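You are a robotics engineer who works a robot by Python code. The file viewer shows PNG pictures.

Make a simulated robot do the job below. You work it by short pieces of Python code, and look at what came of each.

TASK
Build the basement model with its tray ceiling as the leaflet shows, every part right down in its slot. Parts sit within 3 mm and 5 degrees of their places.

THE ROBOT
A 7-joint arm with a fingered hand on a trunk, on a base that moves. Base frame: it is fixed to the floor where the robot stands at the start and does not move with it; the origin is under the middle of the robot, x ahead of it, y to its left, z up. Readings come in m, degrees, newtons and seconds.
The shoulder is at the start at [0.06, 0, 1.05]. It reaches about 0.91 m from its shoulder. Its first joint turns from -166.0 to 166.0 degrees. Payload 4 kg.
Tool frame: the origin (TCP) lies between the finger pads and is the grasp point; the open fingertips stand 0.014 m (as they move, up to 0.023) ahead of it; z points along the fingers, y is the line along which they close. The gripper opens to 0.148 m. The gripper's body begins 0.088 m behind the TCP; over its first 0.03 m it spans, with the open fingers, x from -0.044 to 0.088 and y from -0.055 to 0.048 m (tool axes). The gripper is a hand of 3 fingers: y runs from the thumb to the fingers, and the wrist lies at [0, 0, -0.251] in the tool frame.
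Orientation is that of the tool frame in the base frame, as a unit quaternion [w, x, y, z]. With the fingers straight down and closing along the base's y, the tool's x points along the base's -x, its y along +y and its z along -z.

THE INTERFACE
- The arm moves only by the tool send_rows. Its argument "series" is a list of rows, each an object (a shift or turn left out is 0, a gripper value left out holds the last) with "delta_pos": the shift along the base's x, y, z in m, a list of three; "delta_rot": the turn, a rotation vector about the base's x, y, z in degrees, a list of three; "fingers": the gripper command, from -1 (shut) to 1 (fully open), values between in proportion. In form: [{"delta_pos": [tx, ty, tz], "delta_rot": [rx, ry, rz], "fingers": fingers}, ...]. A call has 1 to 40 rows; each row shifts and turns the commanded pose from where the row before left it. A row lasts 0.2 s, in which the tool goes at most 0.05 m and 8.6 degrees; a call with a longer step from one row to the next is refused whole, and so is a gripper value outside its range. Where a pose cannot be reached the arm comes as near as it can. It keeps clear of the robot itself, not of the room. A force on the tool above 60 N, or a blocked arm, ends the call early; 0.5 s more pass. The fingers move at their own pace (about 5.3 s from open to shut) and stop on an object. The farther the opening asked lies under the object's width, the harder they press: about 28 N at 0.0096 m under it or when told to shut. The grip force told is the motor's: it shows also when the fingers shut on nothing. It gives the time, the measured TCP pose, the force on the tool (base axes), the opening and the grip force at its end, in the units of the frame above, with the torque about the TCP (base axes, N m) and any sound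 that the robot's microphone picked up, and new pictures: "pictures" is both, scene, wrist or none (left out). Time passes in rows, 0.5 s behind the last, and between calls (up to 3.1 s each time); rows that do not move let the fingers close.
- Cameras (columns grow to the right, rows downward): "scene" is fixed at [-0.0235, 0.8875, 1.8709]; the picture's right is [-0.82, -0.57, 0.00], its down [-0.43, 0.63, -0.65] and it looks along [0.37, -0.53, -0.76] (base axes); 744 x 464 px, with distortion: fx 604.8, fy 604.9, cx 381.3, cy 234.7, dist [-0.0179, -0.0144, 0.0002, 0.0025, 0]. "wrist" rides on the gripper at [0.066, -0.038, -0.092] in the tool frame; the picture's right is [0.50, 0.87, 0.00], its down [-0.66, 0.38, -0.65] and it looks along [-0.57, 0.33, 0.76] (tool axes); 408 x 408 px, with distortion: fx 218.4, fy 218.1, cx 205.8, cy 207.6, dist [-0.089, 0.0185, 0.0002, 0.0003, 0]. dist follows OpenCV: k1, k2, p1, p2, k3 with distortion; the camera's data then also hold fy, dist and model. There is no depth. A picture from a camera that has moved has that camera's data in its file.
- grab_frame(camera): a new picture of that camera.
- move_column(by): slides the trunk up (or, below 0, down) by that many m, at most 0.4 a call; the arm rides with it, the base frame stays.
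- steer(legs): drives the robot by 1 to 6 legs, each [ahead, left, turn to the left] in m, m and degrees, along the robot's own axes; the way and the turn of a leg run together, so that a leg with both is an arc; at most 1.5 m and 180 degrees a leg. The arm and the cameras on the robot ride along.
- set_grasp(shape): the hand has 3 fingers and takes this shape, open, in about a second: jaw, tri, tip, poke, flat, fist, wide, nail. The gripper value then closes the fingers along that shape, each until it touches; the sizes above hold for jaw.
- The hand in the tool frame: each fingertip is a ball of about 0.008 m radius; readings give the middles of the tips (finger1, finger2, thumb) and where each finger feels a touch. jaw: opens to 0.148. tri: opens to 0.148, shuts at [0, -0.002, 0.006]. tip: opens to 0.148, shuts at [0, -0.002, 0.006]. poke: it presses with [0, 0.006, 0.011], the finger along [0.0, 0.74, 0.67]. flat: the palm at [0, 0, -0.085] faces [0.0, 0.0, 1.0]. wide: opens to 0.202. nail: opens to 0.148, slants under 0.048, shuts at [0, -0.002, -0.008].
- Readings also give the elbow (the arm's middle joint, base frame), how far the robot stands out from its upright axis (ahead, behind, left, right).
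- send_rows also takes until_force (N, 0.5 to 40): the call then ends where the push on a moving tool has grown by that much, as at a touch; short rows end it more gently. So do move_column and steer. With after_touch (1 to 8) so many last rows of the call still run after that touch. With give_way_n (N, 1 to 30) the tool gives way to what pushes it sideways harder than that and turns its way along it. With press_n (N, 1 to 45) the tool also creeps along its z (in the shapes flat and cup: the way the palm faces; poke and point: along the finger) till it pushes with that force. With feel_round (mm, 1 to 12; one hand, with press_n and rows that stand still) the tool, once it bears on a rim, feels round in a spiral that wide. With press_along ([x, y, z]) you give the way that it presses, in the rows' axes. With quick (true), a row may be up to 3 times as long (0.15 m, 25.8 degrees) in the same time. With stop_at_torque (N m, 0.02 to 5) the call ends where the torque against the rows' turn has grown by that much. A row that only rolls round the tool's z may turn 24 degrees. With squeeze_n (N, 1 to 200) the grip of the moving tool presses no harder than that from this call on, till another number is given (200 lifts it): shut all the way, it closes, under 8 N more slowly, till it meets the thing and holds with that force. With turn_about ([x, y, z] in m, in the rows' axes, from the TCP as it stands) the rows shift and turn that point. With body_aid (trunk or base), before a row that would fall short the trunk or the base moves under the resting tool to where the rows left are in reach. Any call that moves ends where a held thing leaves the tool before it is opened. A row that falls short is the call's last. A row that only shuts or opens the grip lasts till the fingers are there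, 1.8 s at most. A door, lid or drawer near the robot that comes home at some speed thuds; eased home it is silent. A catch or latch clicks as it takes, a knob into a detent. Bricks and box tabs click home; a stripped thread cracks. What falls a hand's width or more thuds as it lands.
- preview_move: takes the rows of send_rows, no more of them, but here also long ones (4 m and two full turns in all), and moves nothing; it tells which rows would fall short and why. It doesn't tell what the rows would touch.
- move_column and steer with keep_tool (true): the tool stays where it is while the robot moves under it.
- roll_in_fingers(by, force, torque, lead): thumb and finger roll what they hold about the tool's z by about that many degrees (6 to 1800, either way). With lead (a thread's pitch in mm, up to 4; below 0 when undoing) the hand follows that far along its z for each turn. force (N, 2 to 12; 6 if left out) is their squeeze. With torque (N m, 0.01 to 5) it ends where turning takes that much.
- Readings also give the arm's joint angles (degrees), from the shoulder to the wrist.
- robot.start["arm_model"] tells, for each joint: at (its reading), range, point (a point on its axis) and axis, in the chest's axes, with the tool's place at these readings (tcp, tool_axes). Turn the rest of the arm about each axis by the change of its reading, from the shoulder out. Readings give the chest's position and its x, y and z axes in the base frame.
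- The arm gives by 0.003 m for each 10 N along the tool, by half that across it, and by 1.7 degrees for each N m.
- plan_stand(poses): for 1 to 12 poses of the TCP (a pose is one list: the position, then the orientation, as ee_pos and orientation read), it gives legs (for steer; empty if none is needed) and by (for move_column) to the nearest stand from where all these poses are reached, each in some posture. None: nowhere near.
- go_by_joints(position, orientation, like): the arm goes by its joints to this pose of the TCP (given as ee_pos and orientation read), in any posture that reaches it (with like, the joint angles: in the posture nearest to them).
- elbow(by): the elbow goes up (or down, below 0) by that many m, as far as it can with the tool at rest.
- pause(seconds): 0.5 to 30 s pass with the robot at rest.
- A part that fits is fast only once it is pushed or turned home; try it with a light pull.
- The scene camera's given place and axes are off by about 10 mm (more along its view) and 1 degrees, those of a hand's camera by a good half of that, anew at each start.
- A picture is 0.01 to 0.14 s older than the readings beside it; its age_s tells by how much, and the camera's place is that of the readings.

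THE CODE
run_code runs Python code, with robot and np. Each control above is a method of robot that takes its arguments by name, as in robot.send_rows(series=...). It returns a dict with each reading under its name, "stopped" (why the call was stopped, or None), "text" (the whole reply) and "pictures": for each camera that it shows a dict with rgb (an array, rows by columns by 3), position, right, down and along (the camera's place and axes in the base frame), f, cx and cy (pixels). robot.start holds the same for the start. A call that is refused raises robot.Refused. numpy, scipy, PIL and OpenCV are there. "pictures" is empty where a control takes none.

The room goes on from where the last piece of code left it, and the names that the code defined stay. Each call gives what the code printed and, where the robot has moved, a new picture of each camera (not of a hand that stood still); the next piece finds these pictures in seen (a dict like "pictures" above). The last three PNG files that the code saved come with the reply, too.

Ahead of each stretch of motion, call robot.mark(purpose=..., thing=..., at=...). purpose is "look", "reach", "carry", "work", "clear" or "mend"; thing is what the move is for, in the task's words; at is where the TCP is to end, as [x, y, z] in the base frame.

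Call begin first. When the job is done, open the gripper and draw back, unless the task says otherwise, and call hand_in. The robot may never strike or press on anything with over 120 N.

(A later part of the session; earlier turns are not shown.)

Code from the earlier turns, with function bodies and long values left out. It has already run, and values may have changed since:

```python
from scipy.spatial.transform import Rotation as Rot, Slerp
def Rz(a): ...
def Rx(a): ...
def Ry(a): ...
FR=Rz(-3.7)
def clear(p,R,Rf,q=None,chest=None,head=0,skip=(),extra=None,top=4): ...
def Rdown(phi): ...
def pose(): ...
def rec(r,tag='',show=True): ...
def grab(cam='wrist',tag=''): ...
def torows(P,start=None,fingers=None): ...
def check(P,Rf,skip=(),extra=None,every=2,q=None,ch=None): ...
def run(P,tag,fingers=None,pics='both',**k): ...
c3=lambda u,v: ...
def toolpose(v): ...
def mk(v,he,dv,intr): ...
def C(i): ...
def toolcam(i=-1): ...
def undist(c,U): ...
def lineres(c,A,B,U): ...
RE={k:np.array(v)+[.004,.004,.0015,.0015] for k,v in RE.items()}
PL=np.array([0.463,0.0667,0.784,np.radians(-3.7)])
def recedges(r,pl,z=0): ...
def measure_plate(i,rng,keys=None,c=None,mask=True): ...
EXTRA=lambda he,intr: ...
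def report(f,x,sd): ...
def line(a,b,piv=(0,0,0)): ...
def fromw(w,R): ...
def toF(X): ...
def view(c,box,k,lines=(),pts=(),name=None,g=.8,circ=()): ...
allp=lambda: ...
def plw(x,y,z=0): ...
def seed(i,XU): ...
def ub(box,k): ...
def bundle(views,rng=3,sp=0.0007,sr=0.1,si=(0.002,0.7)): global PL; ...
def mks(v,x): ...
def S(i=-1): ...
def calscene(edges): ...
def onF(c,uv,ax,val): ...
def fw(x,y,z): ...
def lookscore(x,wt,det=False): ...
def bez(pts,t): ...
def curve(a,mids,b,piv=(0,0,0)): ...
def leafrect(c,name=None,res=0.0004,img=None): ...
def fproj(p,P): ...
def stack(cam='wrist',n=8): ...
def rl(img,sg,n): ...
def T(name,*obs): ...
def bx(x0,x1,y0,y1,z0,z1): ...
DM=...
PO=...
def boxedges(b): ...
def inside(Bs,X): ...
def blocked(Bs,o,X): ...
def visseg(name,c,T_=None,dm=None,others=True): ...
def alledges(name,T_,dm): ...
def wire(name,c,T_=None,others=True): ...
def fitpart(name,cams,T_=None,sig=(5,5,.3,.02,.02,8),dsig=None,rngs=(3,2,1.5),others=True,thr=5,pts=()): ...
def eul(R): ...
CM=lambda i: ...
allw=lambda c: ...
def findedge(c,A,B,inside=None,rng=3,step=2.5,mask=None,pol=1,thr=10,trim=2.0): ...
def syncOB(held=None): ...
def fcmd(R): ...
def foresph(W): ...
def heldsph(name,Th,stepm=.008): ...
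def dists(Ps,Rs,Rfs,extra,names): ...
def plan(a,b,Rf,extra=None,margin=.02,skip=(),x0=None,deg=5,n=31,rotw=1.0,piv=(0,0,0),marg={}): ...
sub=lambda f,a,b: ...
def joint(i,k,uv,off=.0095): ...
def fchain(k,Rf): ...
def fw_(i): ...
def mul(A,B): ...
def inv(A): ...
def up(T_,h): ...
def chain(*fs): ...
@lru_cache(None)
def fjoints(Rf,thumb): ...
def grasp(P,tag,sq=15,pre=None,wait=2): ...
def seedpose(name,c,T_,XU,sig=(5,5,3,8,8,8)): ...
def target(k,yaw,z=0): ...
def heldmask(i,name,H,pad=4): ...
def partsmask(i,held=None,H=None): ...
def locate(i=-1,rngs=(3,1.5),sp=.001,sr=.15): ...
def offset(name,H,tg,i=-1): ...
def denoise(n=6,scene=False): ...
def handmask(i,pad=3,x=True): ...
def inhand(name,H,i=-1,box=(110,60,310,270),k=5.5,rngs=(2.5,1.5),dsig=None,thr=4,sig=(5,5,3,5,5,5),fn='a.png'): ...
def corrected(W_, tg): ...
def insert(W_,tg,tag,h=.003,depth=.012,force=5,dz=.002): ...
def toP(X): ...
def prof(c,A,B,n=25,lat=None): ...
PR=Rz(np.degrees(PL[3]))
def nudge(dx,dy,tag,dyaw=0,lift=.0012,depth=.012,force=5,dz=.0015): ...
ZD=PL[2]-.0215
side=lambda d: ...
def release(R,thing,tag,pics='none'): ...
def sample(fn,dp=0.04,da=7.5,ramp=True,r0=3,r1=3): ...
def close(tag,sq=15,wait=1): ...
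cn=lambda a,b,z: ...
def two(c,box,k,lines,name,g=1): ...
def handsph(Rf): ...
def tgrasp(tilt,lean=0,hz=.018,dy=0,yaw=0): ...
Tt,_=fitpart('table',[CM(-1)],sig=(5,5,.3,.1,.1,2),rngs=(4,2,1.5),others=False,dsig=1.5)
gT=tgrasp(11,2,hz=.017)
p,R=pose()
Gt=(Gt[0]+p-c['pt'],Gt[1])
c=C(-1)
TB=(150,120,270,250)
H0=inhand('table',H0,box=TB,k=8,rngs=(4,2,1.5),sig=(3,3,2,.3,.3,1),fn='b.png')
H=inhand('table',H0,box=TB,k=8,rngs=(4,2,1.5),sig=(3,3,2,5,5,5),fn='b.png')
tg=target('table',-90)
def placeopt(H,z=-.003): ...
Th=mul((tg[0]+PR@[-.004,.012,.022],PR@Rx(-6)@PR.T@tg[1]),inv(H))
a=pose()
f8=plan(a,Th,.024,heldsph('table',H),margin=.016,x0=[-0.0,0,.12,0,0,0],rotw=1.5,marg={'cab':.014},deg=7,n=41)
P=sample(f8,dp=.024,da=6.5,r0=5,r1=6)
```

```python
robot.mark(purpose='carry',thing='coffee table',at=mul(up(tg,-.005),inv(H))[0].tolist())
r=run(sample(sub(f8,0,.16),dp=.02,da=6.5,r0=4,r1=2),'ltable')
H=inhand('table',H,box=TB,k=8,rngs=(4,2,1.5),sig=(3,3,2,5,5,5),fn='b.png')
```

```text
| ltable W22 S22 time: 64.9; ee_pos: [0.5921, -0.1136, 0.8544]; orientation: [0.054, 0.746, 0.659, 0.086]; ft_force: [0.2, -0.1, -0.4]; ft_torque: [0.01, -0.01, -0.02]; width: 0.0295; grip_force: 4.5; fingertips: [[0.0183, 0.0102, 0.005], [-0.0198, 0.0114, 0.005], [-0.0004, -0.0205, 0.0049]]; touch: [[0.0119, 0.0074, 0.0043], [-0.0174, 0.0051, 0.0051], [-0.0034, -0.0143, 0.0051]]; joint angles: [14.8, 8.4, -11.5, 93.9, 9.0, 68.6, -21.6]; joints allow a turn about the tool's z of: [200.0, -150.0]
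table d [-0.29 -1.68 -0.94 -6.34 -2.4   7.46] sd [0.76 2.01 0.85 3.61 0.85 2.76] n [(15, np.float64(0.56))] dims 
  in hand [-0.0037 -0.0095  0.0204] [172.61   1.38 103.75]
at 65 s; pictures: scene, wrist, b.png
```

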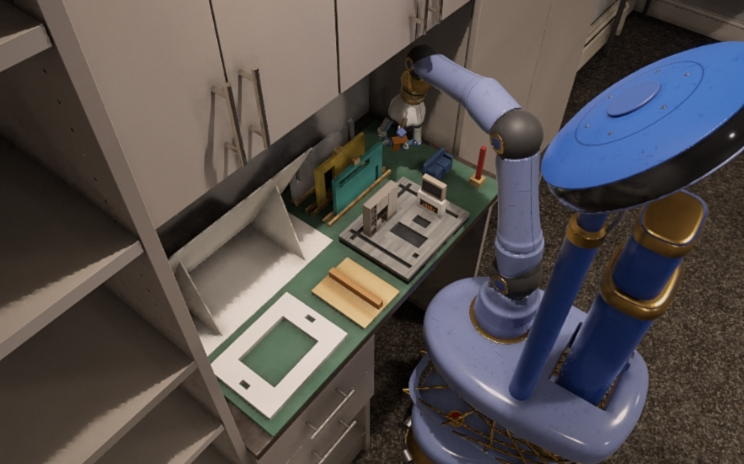

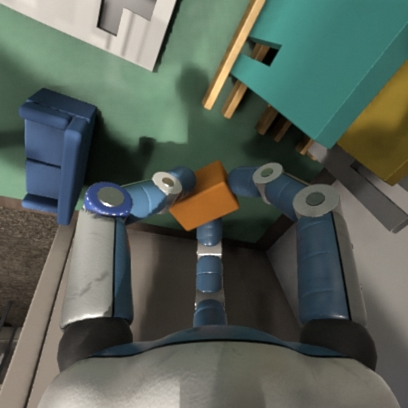

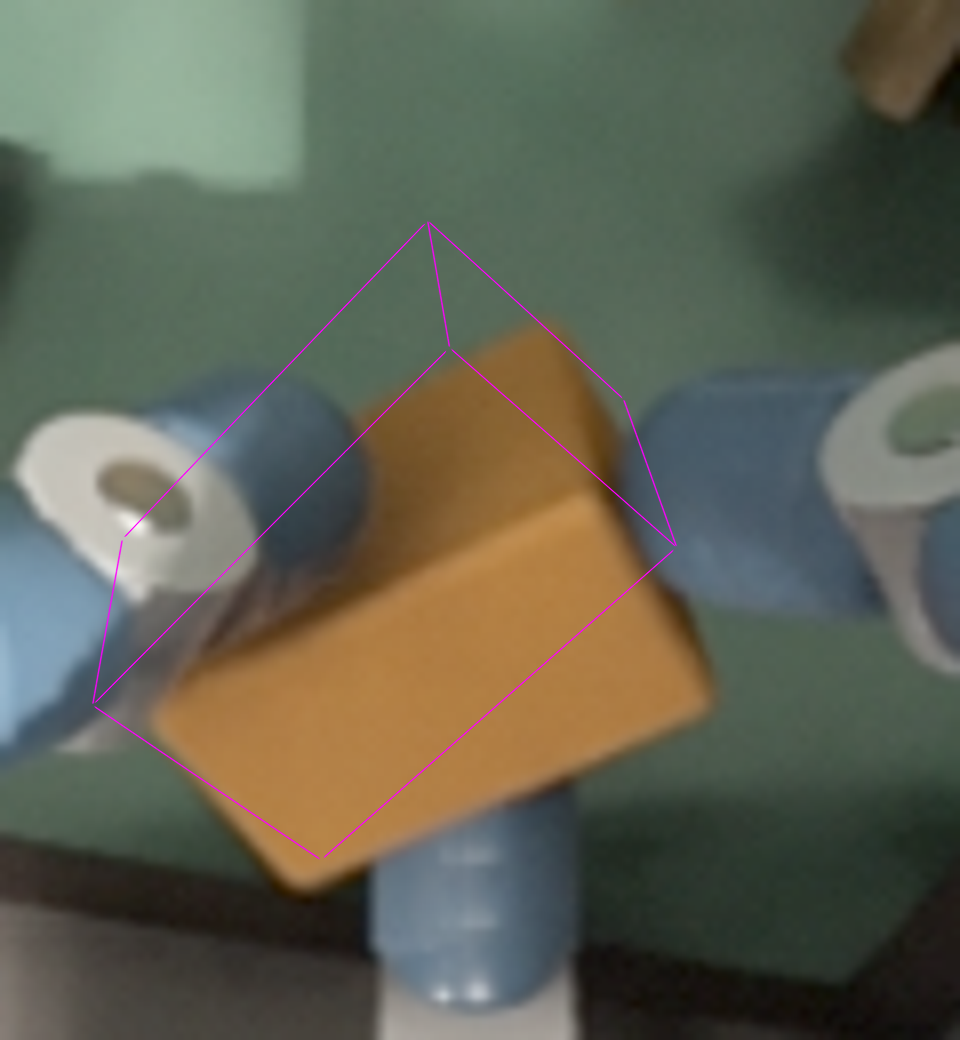

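```python
u=ub(TB,8);d=DM['table'];cn=lambda a,b,z:(a*d[0]/2,b*d[1]/2,z*d[2])
H=seedpose('table',toolcam(),(np.array([-.004,-.003,.021]),Rot.from_euler('xyz',[180,0,120],degrees=True).as_matrix()),[(cn(-1,1,0),u(556,314)),(cn(-1,1,1),u(585,482)),(cn(1,1,1),u(722,708)),(cn(1,-1,1),u(298,902)),(cn(-1,-1,1),u(143,712))],sig=(8,8,8,15,15,15))
H=inhand('table',H,box=TB,k=8,rngs=(2,1.5),sig=(3,3,2,5,5,5),fn='b.png')
print('as held, finger2 to fireplace');placeopt(H)
tg=target('table',90);print('as held, thumb to fireplace');placeopt(H);tg=target('table',-90)
g2=(np.array([-.0158,0,.0195+.006]),Rdown(90))
print('end pinch',clear(*mul(up(tg,-.009),g2),.032,top=5),clear(*mul(up(tg,-.009),g2),.038,top=5))
Tdn=(fw(.252,.10,ZD),FR@Rz(-15));print(clear(*mul(Tdn,inv(H)),.04),clear(*mul(Tdn,g2),.04),eul(FR.T@mul(pose(),H)[1]))
```

```text
seed [-2.15  0.58 -1.24  0.53 -3.24 -0.7 ] [ 0.1  0.7  0.2  0.2  0.4 -0.5  0.4 -0.6 -1.1  0.2]
table d [-0.02 -0.81  1.07  2.62  1.11  1.59] sd [0.23 0.15 0.27 0.32 0.38 0.33] n [(61, np.float64(0.12))] dims 
  in hand [-0.0062 -0.0032  0.0208] [176.57  -1.67 120.85]
as held, finger2 to fireplace
0 [(-0.012, 'fing', 'fire#1'), (-0.0117, 'fing', 'fire#0'), (-0.0064, 'tip', 'fire#0'), (0.0029, 'tip', 'plate')] [(-0.0144, 'fing', 'fire#0')]
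3 [(-0.0091, 'fing', 'fire#0'), (-0.0086, 'fing', 'fire#1'), (-0.0046, 'tip', 'fire#0'), (0.0017, 'tip', 'plate')] [(-0.0121, 'fing', 'fire#0')]
6 [(-0.0062, 'fing', 'fire#0'), (-0.005, 'fing', 'fire#1'), (-0.0028, 'tip', 'fire#0'), (0.0, 'fing', 'bar#0')] [(-0.0096, 'fing', 'fire#0')]
9 [(-0.0031, 'fing', 'fire#0'), (-0.0014, 'fing', 'fire#1'), (-0.0009, 'fing', 'bar#0'), (-0.0009, 'tip', 'fire#0')] [(-0.0071, 'fing', 'fire#0')]
as held, thumb to fireplace
0 [(-0.0169, 'fing', 'fire#1'), (-0.0117, 'fing', 'fire#0'), (-0.0031, 'tip', 'fire#0'), (0.0029, 'tip', 'plate')] [(-0.0161, 'fing', 'fire#1')]
3 [(-0.0136, 'fing', 'fire#1'), (-0.0097, 'fing', 'fire#0'), (-0.0012, 'tip', 'fire#0'), (0.003, 'tip', 'plate')] [(-0.0168, 'fing', 'fire#1')]
6 [(-0.0102, 'fing', 'fire#1'), (-0.0069, 'fing', 'fire#0'), (0.0008, 'tip', 'fire#0'), (0.0019, 'tip', 'plate')] [(-0.0134, 'fing', 'fire#1')]
9 [(-0.0067, 'fing', 'fire#1'), (-0.0037, 'fing', 'fire#0'), (0.0008, 'tip', 'plate'), (0.0028, 'tip', 'fire#0')] [(-0.0098, 'fing', 'fire#1')]
end pinch [(0.0025, 'tip', 'plate'), (0.0166, 'fing', 'fire#0'), (0.0196, 'tip', 'fire#0'), (0.0197, 'fing', 'plate'), (0.0203, 'fing', 'bar#0')] [(0.0025, 'tip', 'plate'), (0.0159, 'fing', 'fire#0'), (0.0177, 'tip', 'fire#0'), (0.0203, 'fing', 'bar#0'), (0.0205, 'cam', 'bar#0')]
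[(0.0045, 'tip', 'rack'), (0.005, 'tip', 'desk'), (0.0166, 'fing', 'rack'), (0.0185, 'fing', 'teal#2')] [(0.0115, 'tip', 'desk'), (0.0148, 'fing', 'sofa#1'), (0.0164, 'tip', 'rack'), (0.0204, 'cam', 'teal#2')] [  5.15  -6.22 -34.58]
at 65 s; pictures: b.png
```

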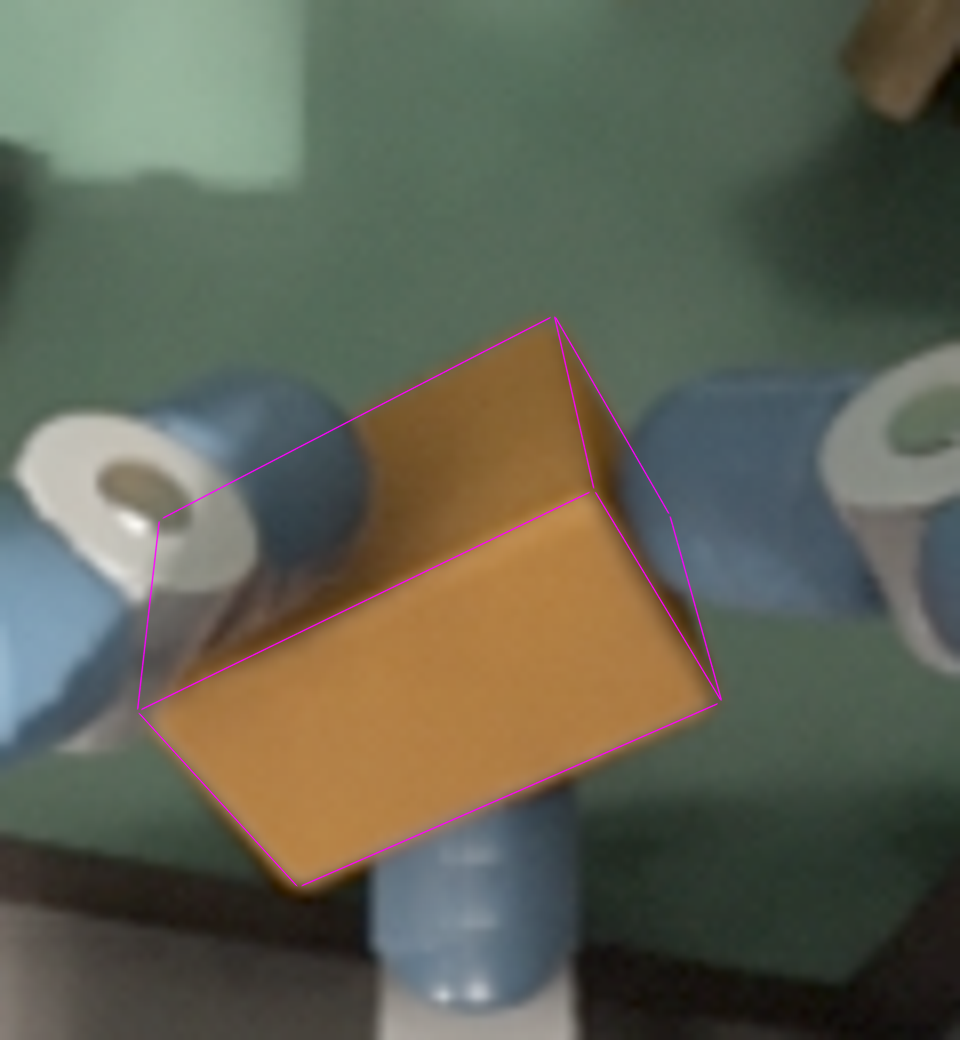

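```python
Tdn=(fw(.255,.09,ZD),FR@Rz(-30));b=mul(Tdn,inv(H))
robot.mark(purpose='mend',thing='coffee table',at=b[0].tolist())
P=sample(line(pose(),up(b,.005)),dp=.015,da=5,r0=2,r1=3)+[up(b,z) for z in (.003,.001,-.001,-.0025)];check(P,.022,extra=heldsph('table',H),every=3)
r=run(P,'sett',until_force=2)
r=rec(robot.send_rows(series=[{'fingers':float(fcmd(.039))}],pictures='both'),'open')
Tt,_=fitpart('table',[CM(-1)],Tdn,sig=(5,5,.5,.1,.1,5),rngs=(5,3,1.5),others=False);print(toF(Tt[0]),eul(FR.T@Tt[1]));PO['table']=Tt;syncOB()
view(C(-1),TB,8,wire('table',C(-1)),name='a.png',g=.6)
c=C(-1);G2=mul(Tt,g2);G2=(G2[0]+pose()[0]-c['pt'],G2[1])
f9=plan(pose(),G2,.039,margin=.006,x0=[0,0,.004,0,0,0],deg=4)
```

```text
0 [ 0.593 -0.117  0.848] [ 15.   9. -11.  94.   9.  69. -22.] 0.0 [(0.0185, 'fing', 'teal#2'), (0.0278, 'tip', 'teal#2'), (0.0339, 'fing', 'yellow#2')]
3 [ 0.602 -0.137  0.813] [ 16.  17. -12.  90.   8.  70. -26.] 0.0 [(0.0161, 'held', 'desk'), (0.0222, 'tip', 'desk'), (0.0331, 'tip', 'rack')]
6 [ 0.605 -0.143  0.799] [ 17.  19. -12.  88.   7.  71. -27.] 0.0 [(0.003, 'held', 'desk'), (0.009, 'tip', 'desk'), (0.0263, 'fing', 'desk')]
9 [ 0.605 -0.143  0.794] [ 17.  19. -12.  89.   8.  70. -27.] 0.0 [(-0.0025, 'held', 'desk'), (0.0035, 'tip', 'desk'), (0.0208, 'fing', 'desk')]
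| sett W23 S23 time: 68.8; ee_pos: [0.6056, -0.1445, 0.795]; orientation: [0.01, 0.725, 0.688, 0.032]; ft_force: [0.4, -0.8, 1.0]; ft_torque: [-0.01, 0.0, 0.0]; width: 0.0302; grip_force: 5.0; fingertips: [[0.0181, 0.0087, 0.0042], [-0.0197, 0.0116, 0.0051], [-0.0004, -0.0205, 0.0049]]; touch: [[0.0125, 0.0045, 0.0039], [-0.0157, 0.0055, 0.0055], [-0.0032, -0.0135, 0.0059]]; joint angles: [16.7, 19.4, -11.7, 88.9, 7.4, 70.0, -27.1]; joints allow a turn about the tool's z of: [240.0, -150.0]; stopped in row 10: the force on the tool changed by as much as was asked; the commanded pose now lies on the row's line, as far along as the tool got
| open W24 S24 time: 70.3; ee_pos: [0.6057, -0.1445, 0.7949]; orientation: [0.01, 0.725, 0.688, 0.032]; ft_force: [0.0, -0.6, -1.0]; mean force: [-0.02, 0.0, 0.08]; ft_torque: [-0.01, 0.0, 0.0]; width: 0.0625; grip_force: 0.0; fingertips: [[0.0333, 0.0191, 0.006], [-0.0343, 0.0185, 0.0047], [0.0, -0.0383, 0.0067]]; joint angles: [16.7, 19.4, -11.7, 88.9, 7.4, 69.9, -27.1]; joints allow a turn about the tool's z of: [240.0, -150.0]
table d [ 0.26 -2.01 -0.72  0.01 -0.12  0.96] sd [0.1  0.16 0.22 0.1  0.09 0.21] n [(106, np.float64(0.24))] dims 
[0.2554 0.088  0.7741] [  0.08  -0.1  -29.04]
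min clearances [('desk', (0.0038), (0.0)), ('teal#2', (0.0039), (1.0)), ('table#0', (0.006), (0.96)), ('rack', (0.0179), (0.0)), ('sofa#1', (0.0237), (1.0)), ('right', (0.0301), (0.61))] q6 74.0 L 0.53 len 0.041
    [0.258 0.094 0.795] tilt 4.0;    [0.255 0.093 0.804] tilt 3.0;    [0.252 0.092 0.809] tilt 3.0;    [0.249 0.091 0.813] tilt 2.0;    [0.247 0.091 0.814] tilt 2.0;    [0.245 0.091 0.814] tilt 2.0;    [0.243 0.092 0.811] tilt 1.0;    [0.242 0.094 0.806] tilt 1.0;    [0.242 0.095 0.799] tilt 0.0;
at 70 s; pictures: scene, wrist, a.png
```

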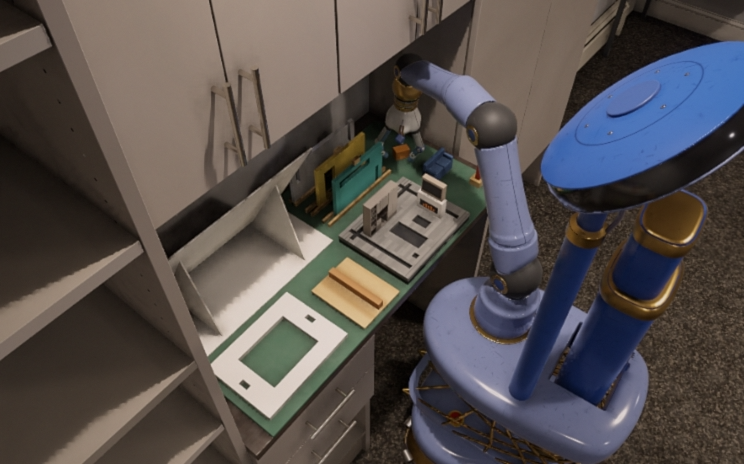

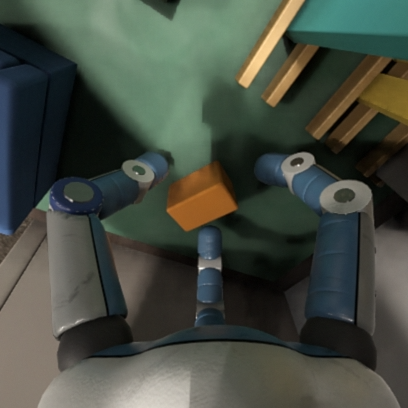

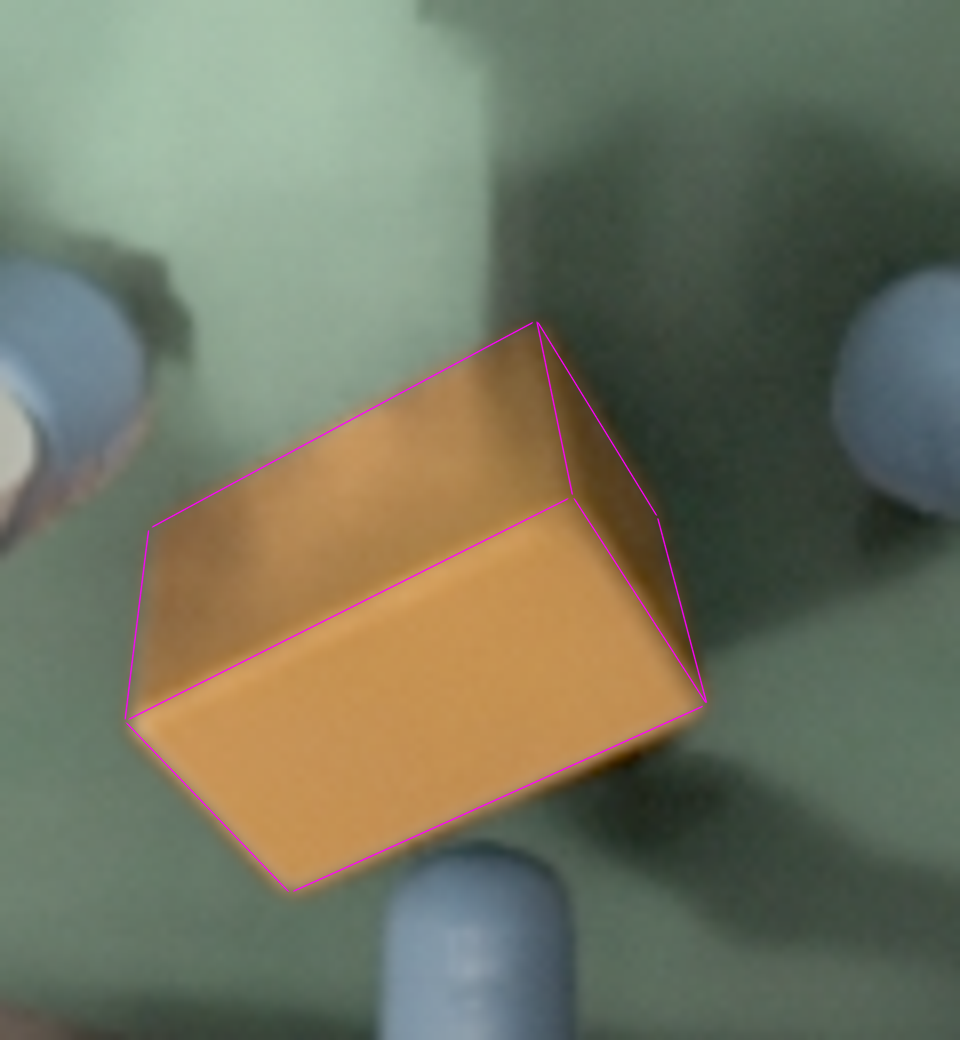

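```python
Rg=Ry(7)@Rdown(90);g2=(np.array([0,0,.0195])-Rg@[0,.0152,.006],Rg)
print(clear(*mul(up(tg,-.009),g2),.038,skip=('table#0',),top=4))
Tt=(np.r_[Tt[0][:2],ZD],Tt[1]);G2=mul(Tt,g2);G2=(G2[0]+pose()[0]-c['pt'],G2[1])
f9=plan(pose(),G2,.039,margin=.006,x0=[0,0,.004,0,0,0],deg=4,marg={'teal':.012})
r=run(sample(f9,dp=.005,da=5,r0=2,r1=2),'att2',until_force=3);c=C(-1);H0=mul(inv((c['pt'],c['Rt'])),Tt)
H0=inhand('table',H0,box=(170,120,290,250),k=8,rngs=(4,2,1.5),sig=(3,3,2,.3,.3,1),fn='b.png');print('wanted',inv(g2)[0])
```

```text
[(0.002, 'tip', 'plate'), (0.0109, 'fing', 'fire#0'), (0.0132, 'fing', 'fire#1'), (0.015, 'tip', 'fire#0')]
min clearances [('desk', (0.0038), (0.0)), ('table#0', (0.0059), (0.79)), ('teal#2', (0.0121), (1.0)), ('rack', (0.0179), (0.0)), ('sofa#1', (0.0251), (0.0)), ('right', (0.0266), (0.64))] q6 82.0 L 0.548 len 0.03
    [0.258 0.094 0.795] tilt 4.0;    [0.256 0.092 0.802] tilt 3.0;    [0.254 0.09  0.806] tilt 2.0;    [0.252 0.089 0.808] tilt 2.0;    [0.251 0.088 0.808] tilt 3.0;    [0.249 0.089 0.807] tilt 4.0;    [0.247 0.09  0.805] tilt 5.0;    [0.245 0.092 0.804] tilt 6.0;    [0.243 0.095 0.801] tilt 7.0;
| att2 W25 S25 time: 72.5; ee_pos: [0.5904, -0.1428, 0.8015]; orientation: [-0.054, 0.876, 0.478, -0.029]; ft_force: [-0.8, 0.0, 0.3]; ft_torque: [0.0, -0.03, -0.07]; width: 0.0626; grip_force: 0.0; fingertips: [[0.0333, 0.0191, 0.006], [-0.0334, 0.0198, 0.0052], [0.0, -0.0383, 0.0067]]; joint angles: [13.2, 24.2, -16.9, 81.4, 7.4, 82.4, 2.3]; joints allow a turn about the tool's z of: [210.0, -190.0]
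table d [-0.41  0.38  1.1   0.08  0.5   0.03] sd [0.24 0.17 0.33 0.18 0.25 0.22] n [(93, np.float64(0.16))] dims 
  in hand [-0.0009  0.0186  0.0265] [-179.51    7.03   89.98]
wanted [0.     0.0176 0.0254]
at 73 s; pictures: scene, wrist, b.png
```

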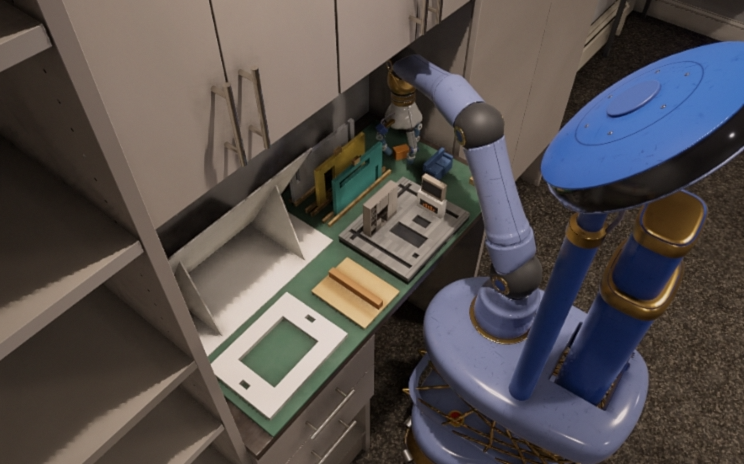

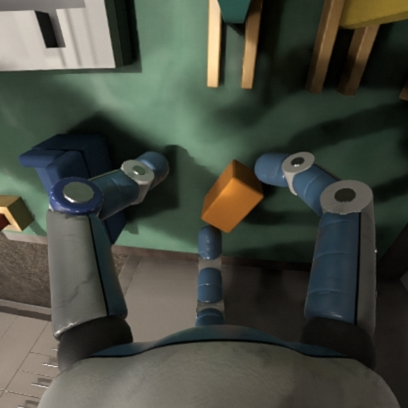

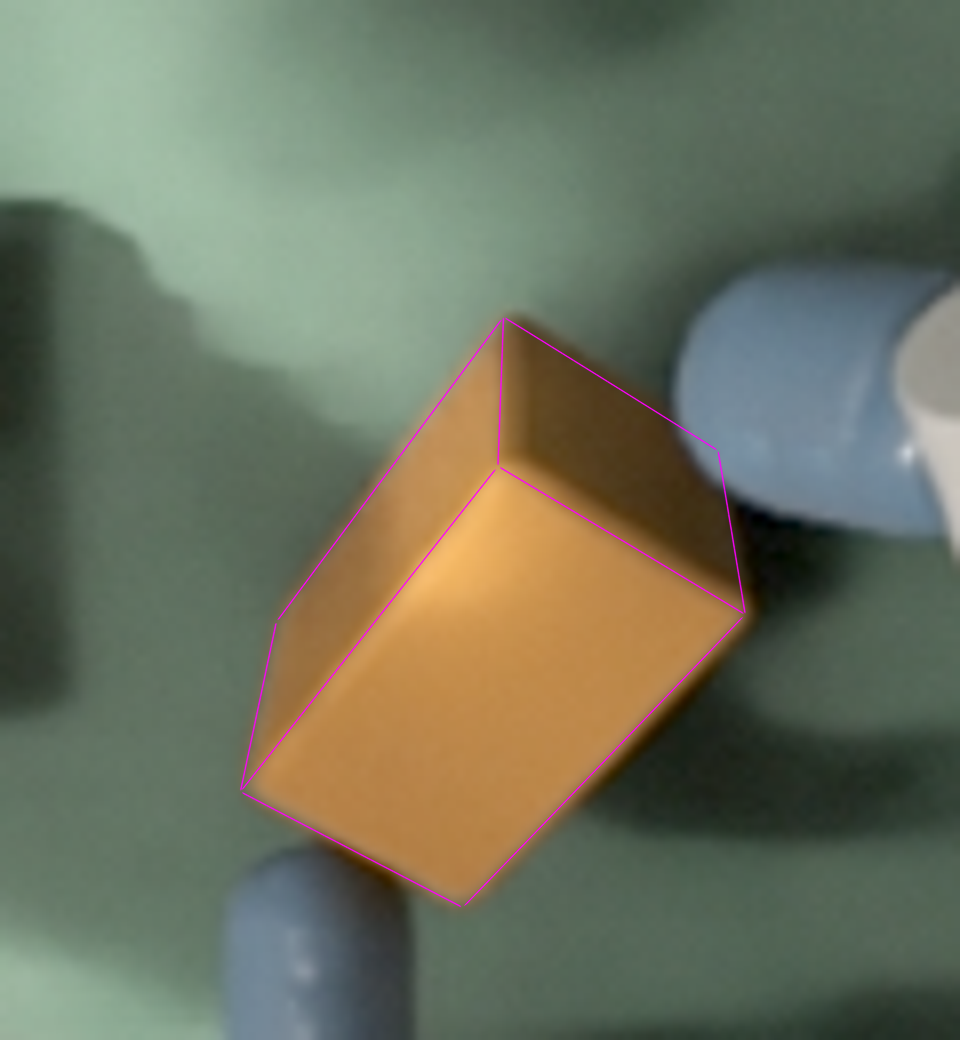

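```python
p,R=pose();TB=(170,120,290,250)
r=rec(robot.send_rows(series=[{'delta_pos':(R@[-.0003,.0008,0]+[0,0,-.002]).tolist()},{'fingers':float(fcmd(.027))},{}],pictures='both',squeeze_n=7),'gtable2')
H=inhand('table',(H0[0]+[0,-.002,-.002],H0[1]),box=TB,k=8,rngs=(5,3,1.5),sig=(3,3,2,5,5,5),fn='b.png')
```

```text
| gtable2 W26 S26 time: 78.0; ee_pos: [0.589, -0.1433, 0.8003]; orientation: [-0.054, 0.876, 0.478, -0.028]; ft_force: [1.1, -0.1, -0.1]; mean force: [-0.27, 0.03, 0.12]; ft_torque: [0.02, 0.02, 0.0]; width: 0.0439; grip_force: 7.3; fingertips: [[0.0251, 0.0115, 0.0048], [-0.0253, 0.0116, 0.0054], [0.0005, -0.0233, 0.0025]]; touch: [[0.0185, 0.0104, 0.0048], [-0.0209, 0.0114, 0.0057], -]; joint angles: [13.3, 24.2, -16.9, 81.7, 7.4, 82.1, 2.2]; joints allow a turn about the tool's z of: [210.0, -190.0]
table d [ 1.12 -3.62 -0.87  2.02  0.78 -1.75] sd [0.25 0.14 0.31 0.22 0.39 0.21] n [(76, np.float64(0.09))] dims 
  in hand [0.0002 0.0129 0.0237] [-178.7     5.02   88.31]
at 78 s; pictures: scene, wrist, b.png
```

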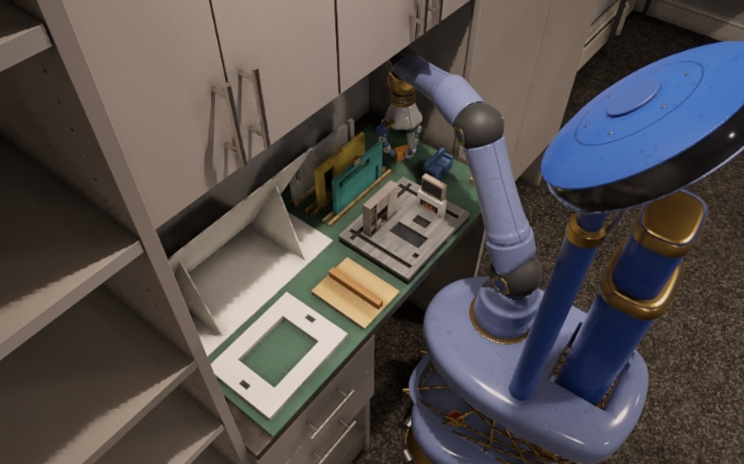

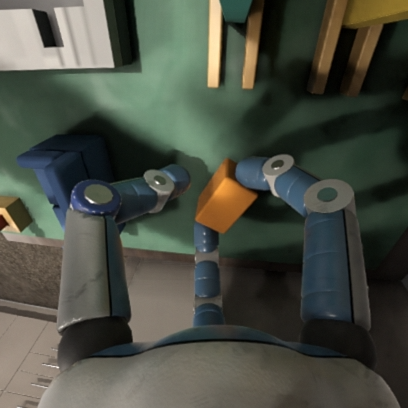

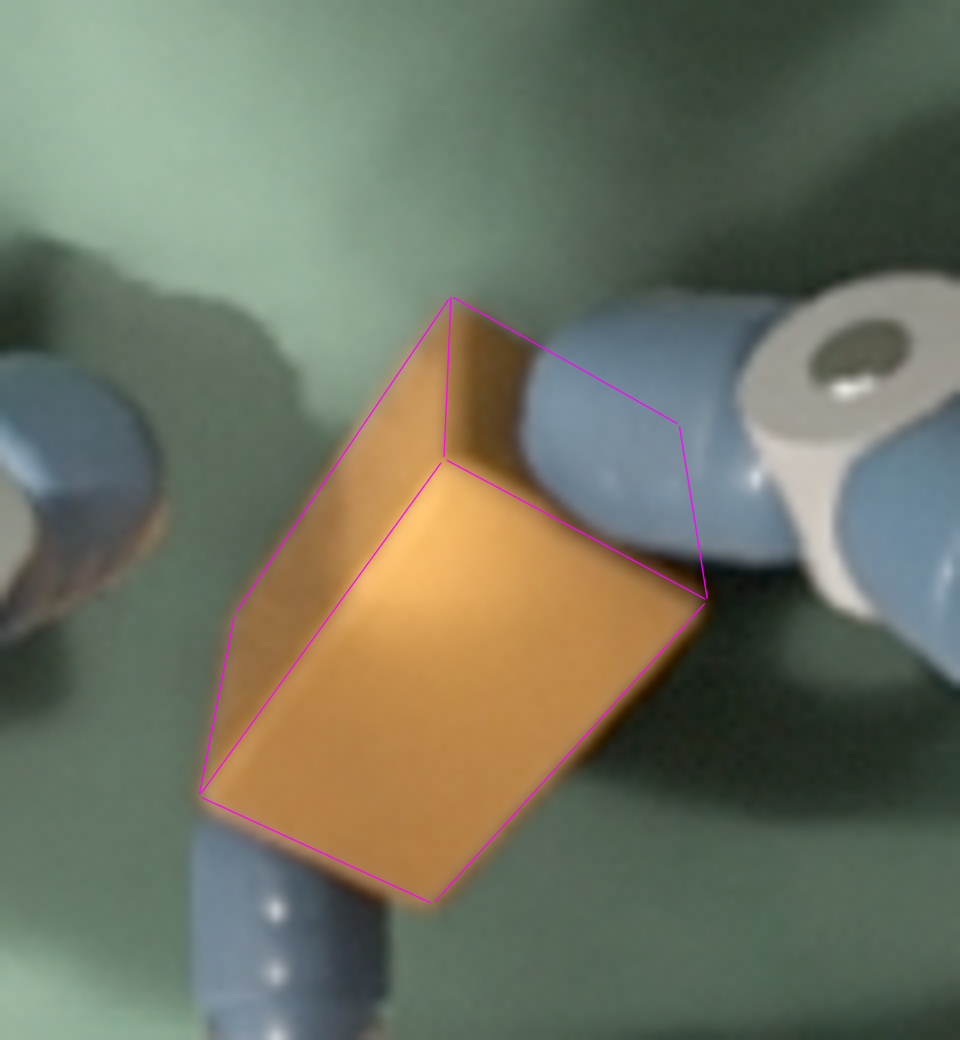

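```python
syncOB('table');Th=mul(up(tg,.008),inv(H));a=pose()
f8=plan(a,Th,.027,heldsph('table',H),margin=.016,x0=[-0.0,0,.12,0,0,0],rotw=1.5,marg={'cab':.014},deg=7,n=41)
robot.mark(purpose='carry',thing='coffee table',at=mul(up(tg,-.009),inv(H))[0].tolist())
P=sample(sub(f8,0,.14),dp=.02,da=6.5,r0=4,r1=2);check(P,.027,extra=heldsph('table',H))
r=run(P,'ltable')
H=inhand('table',H,box=TB,k=8,rngs=(4,2,1.5),sig=(3,3,2,5,5,5),fn='b.png')
```

```text
min clearances [('desk', (-0.0006), (0.0)), ('plate', (0.008), (1.0)), ('teal#2', (0.0112), (0.0)), ('fire#0', (0.0114), (1.0)), ('fire#1', (0.0124), (1.0)), ('cab', (0.0136), (0.54))] q6 111.0 L 0.547 len 0.363
    [0.241 0.094 0.8  ] tilt 7.0;    [0.196 0.129 0.855] tilt 12.0;    [0.166 0.173 0.892] tilt 17.0;    [0.144 0.214 0.914] tilt 21.0;    [0.125 0.243 0.923] tilt 23.0;    [0.106 0.26  0.921] tilt 22.0;    [0.088 0.267 0.905] tilt 18.0;    [0.074 0.269 0.875] tilt 11.0;    [0.067 0.271 0.829] tilt 5.0;
0 [ 0.586 -0.142  0.803] [ 13.  24. -17.  82.   7.  83.   3.] 0.0 [(0.0026, 'held', 'desk'), (0.0129, 'tip', 'desk'), (0.0137, 'cam', 'teal#2')]
2 [ 0.573 -0.133  0.819] [ 12.  22. -18.  82.   6.  85.   7.] 0.0 [(0.0182, 'held', 'desk'), (0.0276, 'cam', 'teal#2'), (0.0279, 'tip', 'desk')]
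4 [ 0.554 -0.116  0.843] [  9.  19. -18.  83.   5.  90.  14.] 0.0 [(0.0228, 'tip', 'sofa#1'), (0.0278, 'held', 'sofa#1'), (0.0319, 'held', 'sofa#0')]
6 [ 0.542 -0.1    0.86 ] [  7.  17. -19.  83.   4.  94.  20.] 0.0 [(0.0182, 'held', 'sofa#1'), (0.0288, 'fing', 'teal#2'), (0.0295, 'tip', 'sofa#1')]
| ltable W27 S27 time: 79.9; ee_pos: [0.5418, -0.0993, 0.8609]; orientation: [-0.072, 0.921, 0.374, -0.084]; ft_force: [-0.1, 0.4, -0.9]; ft_torque: [0.0, 0.0, 0.02]; width: 0.0439; grip_force: 7.2; fingertips: [[0.0251, 0.0115, 0.0048], [-0.0253, 0.0116, 0.0054], [-0.0002, -0.0235, 0.0031]]; touch: [[0.0198, 0.011, 0.005], [-0.021, 0.0124, 0.0046], -]; joint angles: [7.2, 16.7, -18.7, 82.9, 3.8, 93.8, 20.0]; joints allow a turn about the tool's z of: [160.0, -200.0]
table d [ 0.21 -0.4  -1.2  -0.21 -1.48  0.1 ] sd [0.28 0.16 0.39 0.23 0.48 0.24] n [(75, np.float64(0.26))] dims 
  in hand [0.0004 0.0125 0.0225] [179.81   5.18  88.28]
at 80 s; pictures: scene, wrist, b.png
```

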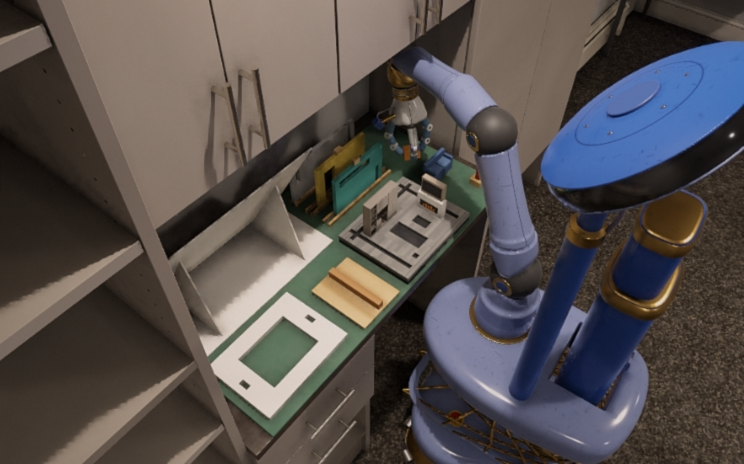

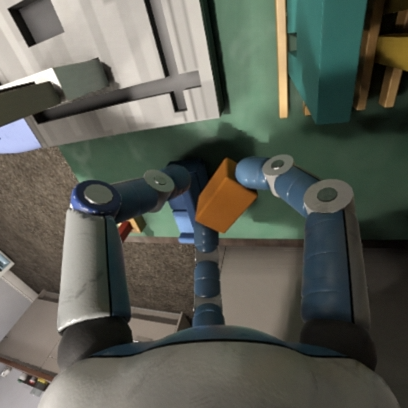

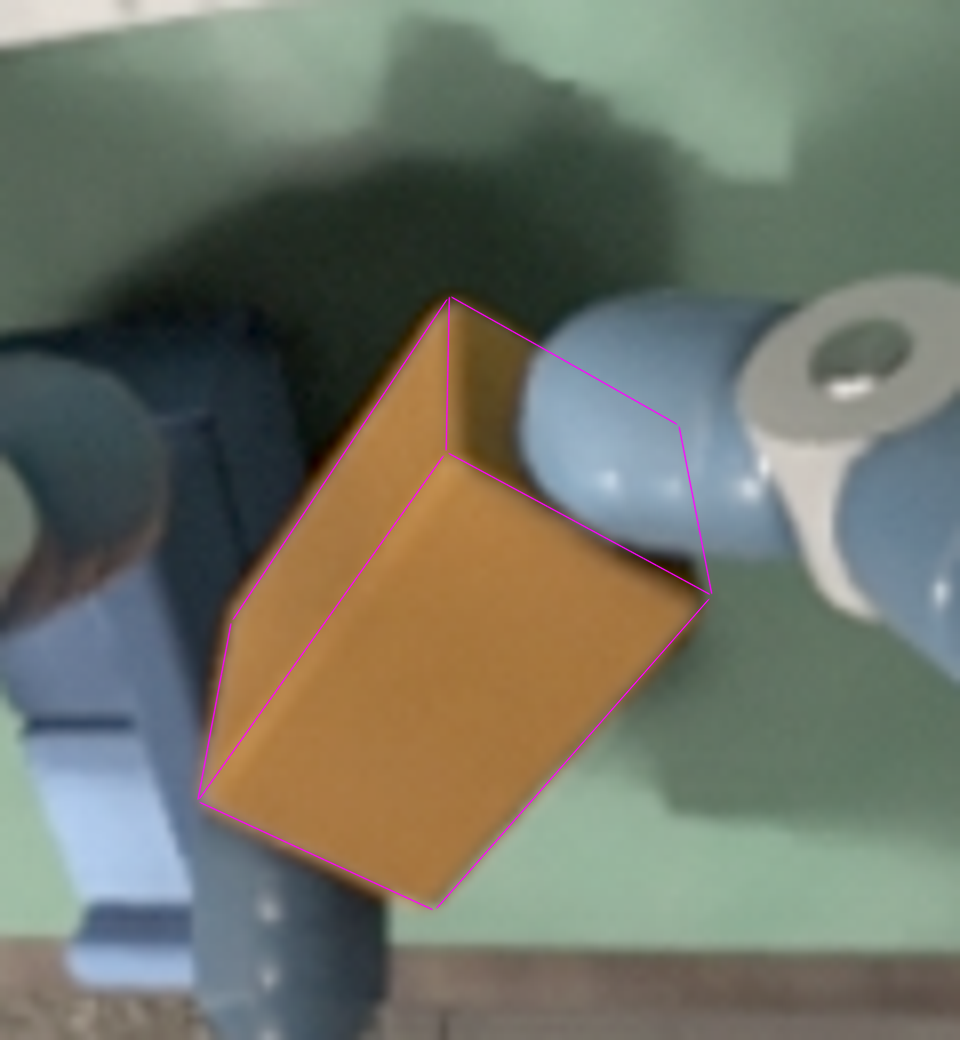

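```python
H=(np.array([.0003,.0129,.0237]),Rot.from_euler('xyz',[180.7,5.1,88.3],degrees=True).as_matrix())
P=sample(sub(f8,.14,1),dp=.02,da=6.5,r0=2,r1=6);check(P,.027,extra=heldsph('table',H))
r=run(P,'htable');denoise(4,True)
Hn=inhand('table',H,rngs=(2,1.5),sig=(3,3,.3,2,2,2),fn=None);partsmask(-1,'table',H);locate();W_=offset('table',H,tg);offset('table',Hn,tg)
c=C(-1);two(c,(165,120,275,250),6.5,recedges(RE['table'],PL)+wire('table',c,W_,False),'a.png');view(c,(0,0,408,408),2.5,allp()+wire('fire',c)+wire('bar',c),name='b.png');
```

```text
0 [ 0.537 -0.094  0.866] [  6.  16. -19.  83.   4.  96.  23.] 0.0 [(0.0213, 'held', 'sofa#1'), (0.0243, 'fing', 'teal#2'), (0.0294, 'tip', 'teal#2')]
2 [ 0.521 -0.065  0.888] [  3.  14. -19.  82.   3. 101.  33.] 0.0 [(0.0164, 'fing', 'teal#2'), (0.0246, 'tip', 'teal#2'), (0.0304, 'fore', 'cab')]
4 [ 0.507 -0.034  0.907] [ -1.  12. -18.  82.   2. 106.  45.] 0.0 [(0.0206, 'fore', 'cab'), (0.0252, 'wrist', 'cab'), (0.0323, 'tip', 'fire#1')]
6 [ 0.491 -0.001  0.92 ] [ -5.  10. -17.  83.   2. 110.  58.] 0.0 [(0.0127, 'fore', 'cab'), (0.016, 'wrist', 'cab'), (0.0161, 'held', 'fire#1')]
8 [0.467 0.029 0.922] [ -9.   5. -15.  89.   2. 109.  74.] 0.0 [(0.0117, 'fore', 'cab'), (0.0146, 'wrist', 'cab'), (0.0166, 'held', 'bar#0')]
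10 [0.441 0.04  0.896] [-11.  -4. -13. 102.   1.  98.  86.] 0.0 [(0.0171, 'fing', 'bar#0'), (0.0176, 'tip', 'bar#0'), (0.0223, 'held', 'fire#1')]
12 [0.43  0.042 0.861] [-10. -12. -12. 114.   1.  86.  91.] 0.0 [(0.0157, 'fing', 'fire#1'), (0.0194, 'tip', 'fire#1'), (0.0206, 'held', 'fire#0')]
14 [0.427 0.044 0.839] [-10. -16. -12. 121.   1.  78.  92.] 0.0 [(0.0139, 'fing', 'fire#0'), (0.0145, 'fing', 'fire#1'), (0.015, 'tip', 'fire#0')]
16 [0.426 0.044 0.829] [ -9. -17. -12. 123.   2.  74.  92.] 0.0 [(0.0077, 'held', 'plate'), (0.0114, 'fing', 'fire#0'), (0.0124, 'fing', 'fire#1')]
| htable W28 S28 time: 83.5; ee_pos: [0.4261, 0.0439, 0.8287]; orientation: [-0.046, 0.998, -0.045, -0.011]; ft_force: [-0.2, -0.4, 0.8]; ft_torque: [-0.01, -0.02, 0.01]; width: 0.0437; grip_force: 7.2; fingertips: [[0.0251, 0.0115, 0.0048], [-0.0253, 0.0116, 0.0054], [-0.0002, -0.0235, 0.0031]]; touch: [[0.02, 0.0115, 0.0049], [-0.0203, 0.0124, 0.0046], -]; joint angles: [-9.8, -16.9, -13.0, 123.5, 1.6, 74.3, 92.1]; joints allow a turn about the tool's z of: [90.0, -340.0]
table d [-0.12 -0.16 -0.56 -0.34  0.88  0.04] sd [0.21 0.12 0.24 0.24 0.37 0.23] n [(76, np.float64(0.19))] dims 
  in hand [0.0002 0.0127 0.0231] [-178.43    5.47   88.42]
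locate 28 245 0.07 [ 0.4  -0.79 -0.01] [-0.04 -0.11  0.03]
off target (plate axes, mm) [ 0.81 -0.61  7.63] deg [0.16 0.53 0.04]
off target (plate axes, mm) [ 0.71 -0.49  8.21] deg [-0.21 -0.34 -0.08]
at 84 s; pictures: scene, wrist, a.png, b.png
```

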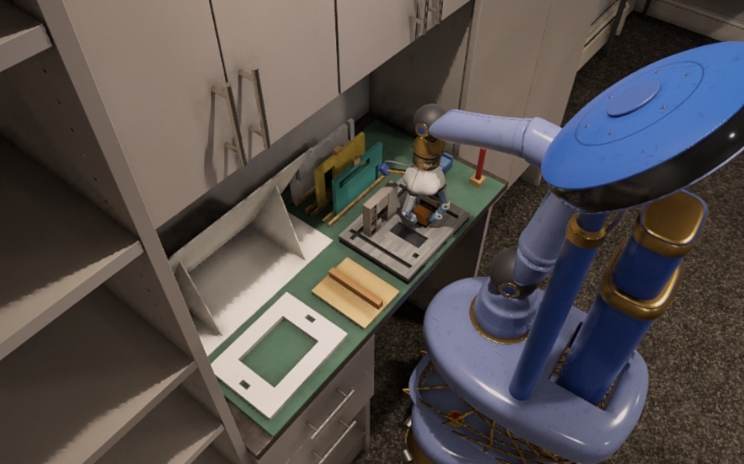

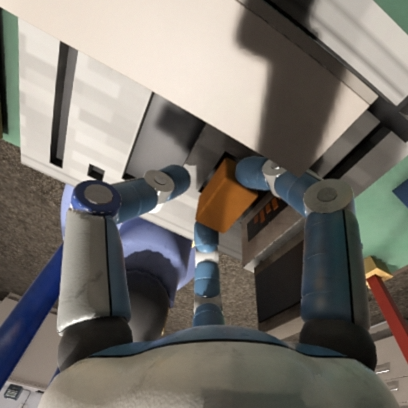

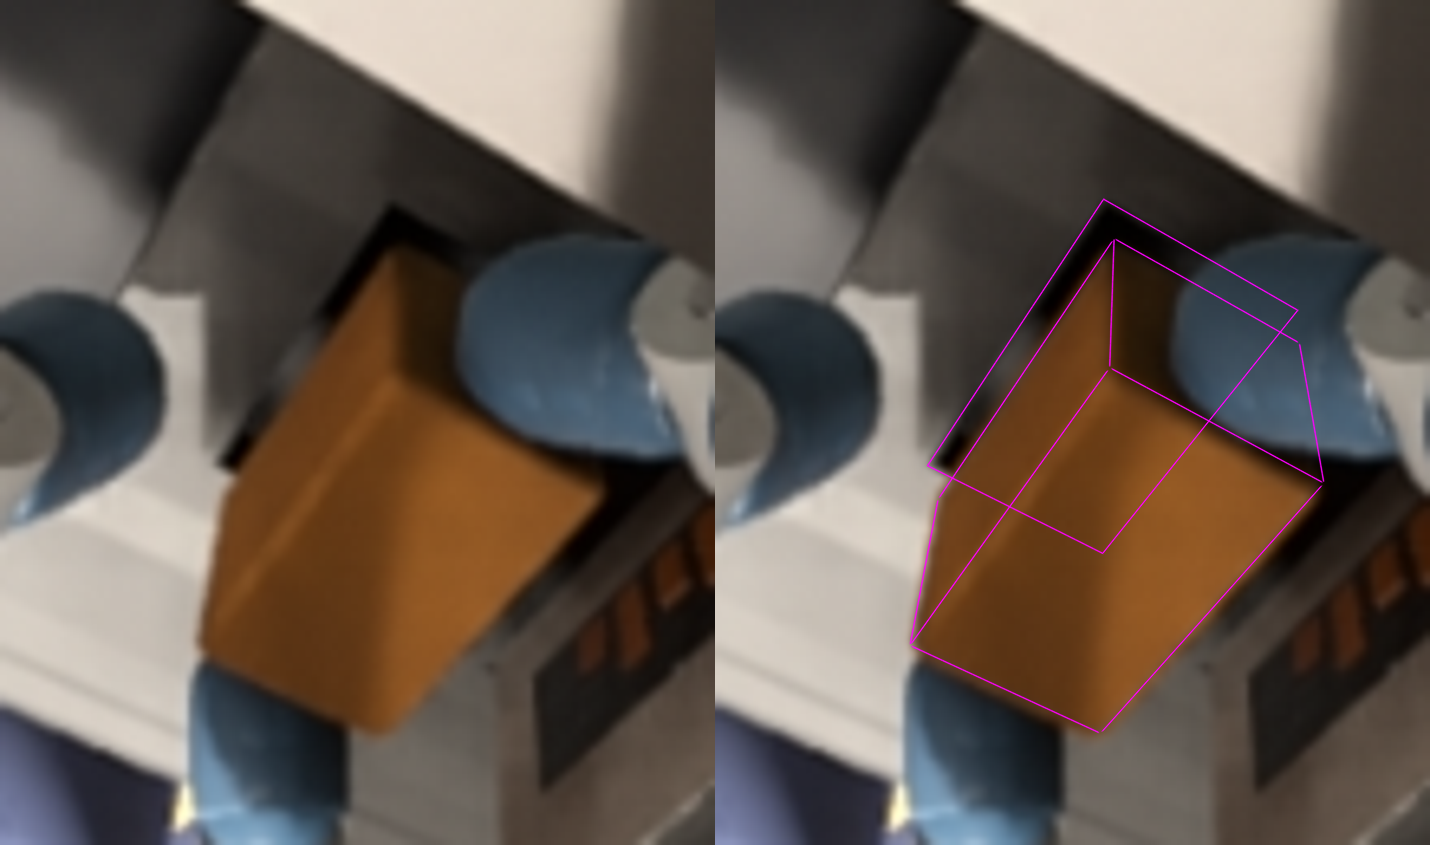

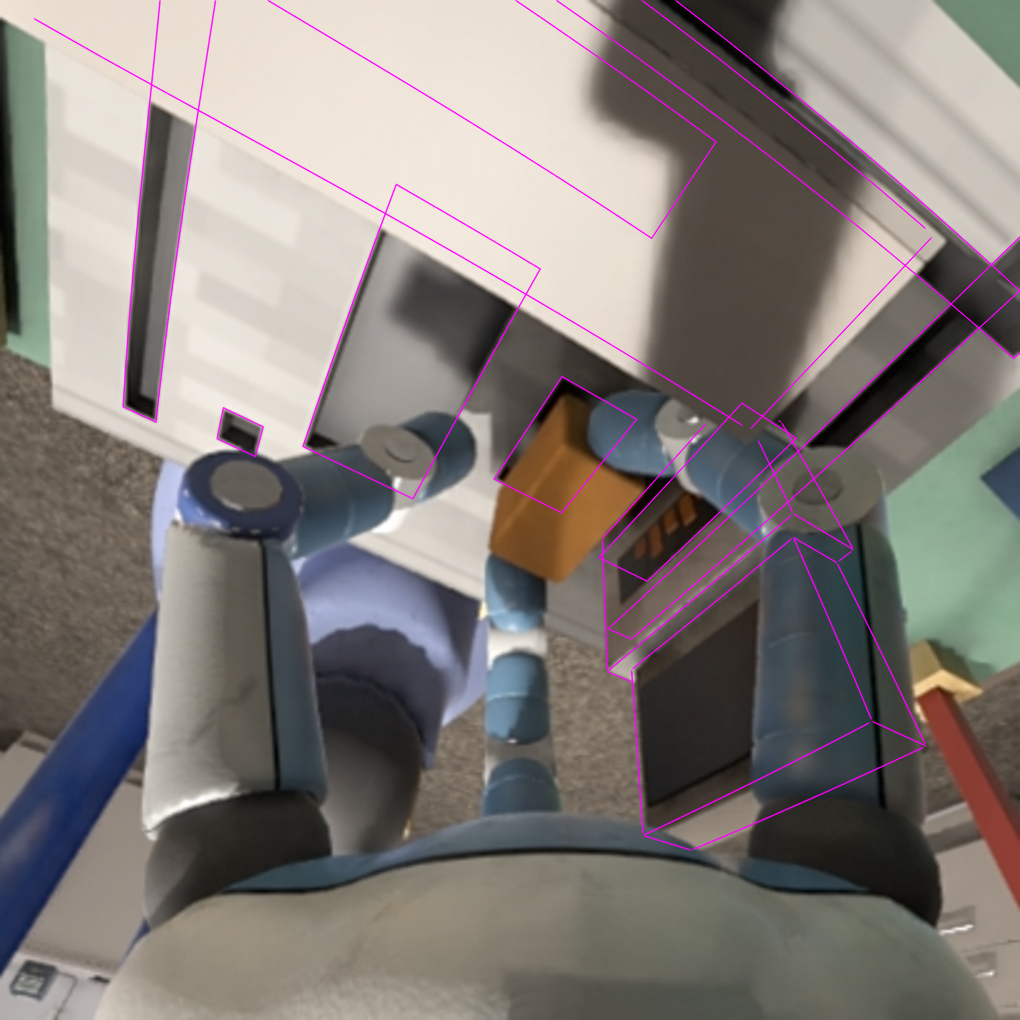

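```python
r=nudge(-.7,.5,'itable',lift=0,depth=.0195,force=3)
partsmask(-1,'table',H);locate();Hn=inhand('table',H,rngs=(2,1.5),sig=(3,3,.5,2,2,2),fn=None);W_=offset('table',Hn,tg)
c=C(-1);two(c,(165,120,275,250),6.5,recedges(RE['table'],PL)+wire('table',c,W_,False),'a.png',.7)
```

```text
| itable W29 S29 time: 87.2; ee_pos: [0.4248, 0.0435, 0.812]; orientation: [-0.045, 0.998, -0.044, -0.011]; ft_force: [-0.3, 0.2, 1.2]; ft_torque: [-0.03, -0.04, -0.01]; width: 0.0439; grip_force: 7.3; fingertips: [[0.0243, 0.0097, 0.004], [-0.0255, 0.0109, 0.0038], [-0.0002, -0.0235, 0.0031]]; touch: [[0.0185, 0.0095, 0.0055], [-0.0208, 0.0111, 0.004], -]; joint angles: [-9.6, -16.5, -13.0, 126.1, 1.6, 71.2, 91.7]; joints allow a turn about the tool's z of: [90.0, -340.0]; stopped in row 15: the force on the tool changed by as much as was asked; the commanded pose now lies on the row's line, as far along as the tool got
went down (mm) 16.7
locate 29 108 0.07 [ 0.54 -0.84 -0.84] [-0.05 -0.13  0.08]
table d [-0.8   1.23 -0.58 -3.5  -1.69  1.29] sd [0.44 0.22 0.3  0.34 0.84 0.36] n [(53, np.float64(0.09))] dims 
  in hand [-0.0005  0.0141  0.0231] [178.92   8.57  89.38]
off target (plate axes, mm) [-0.92 -1.82 -8.64] deg [-3.48  2.32 -0.99]
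at 87 s; pictures: scene, wrist, a.png
```

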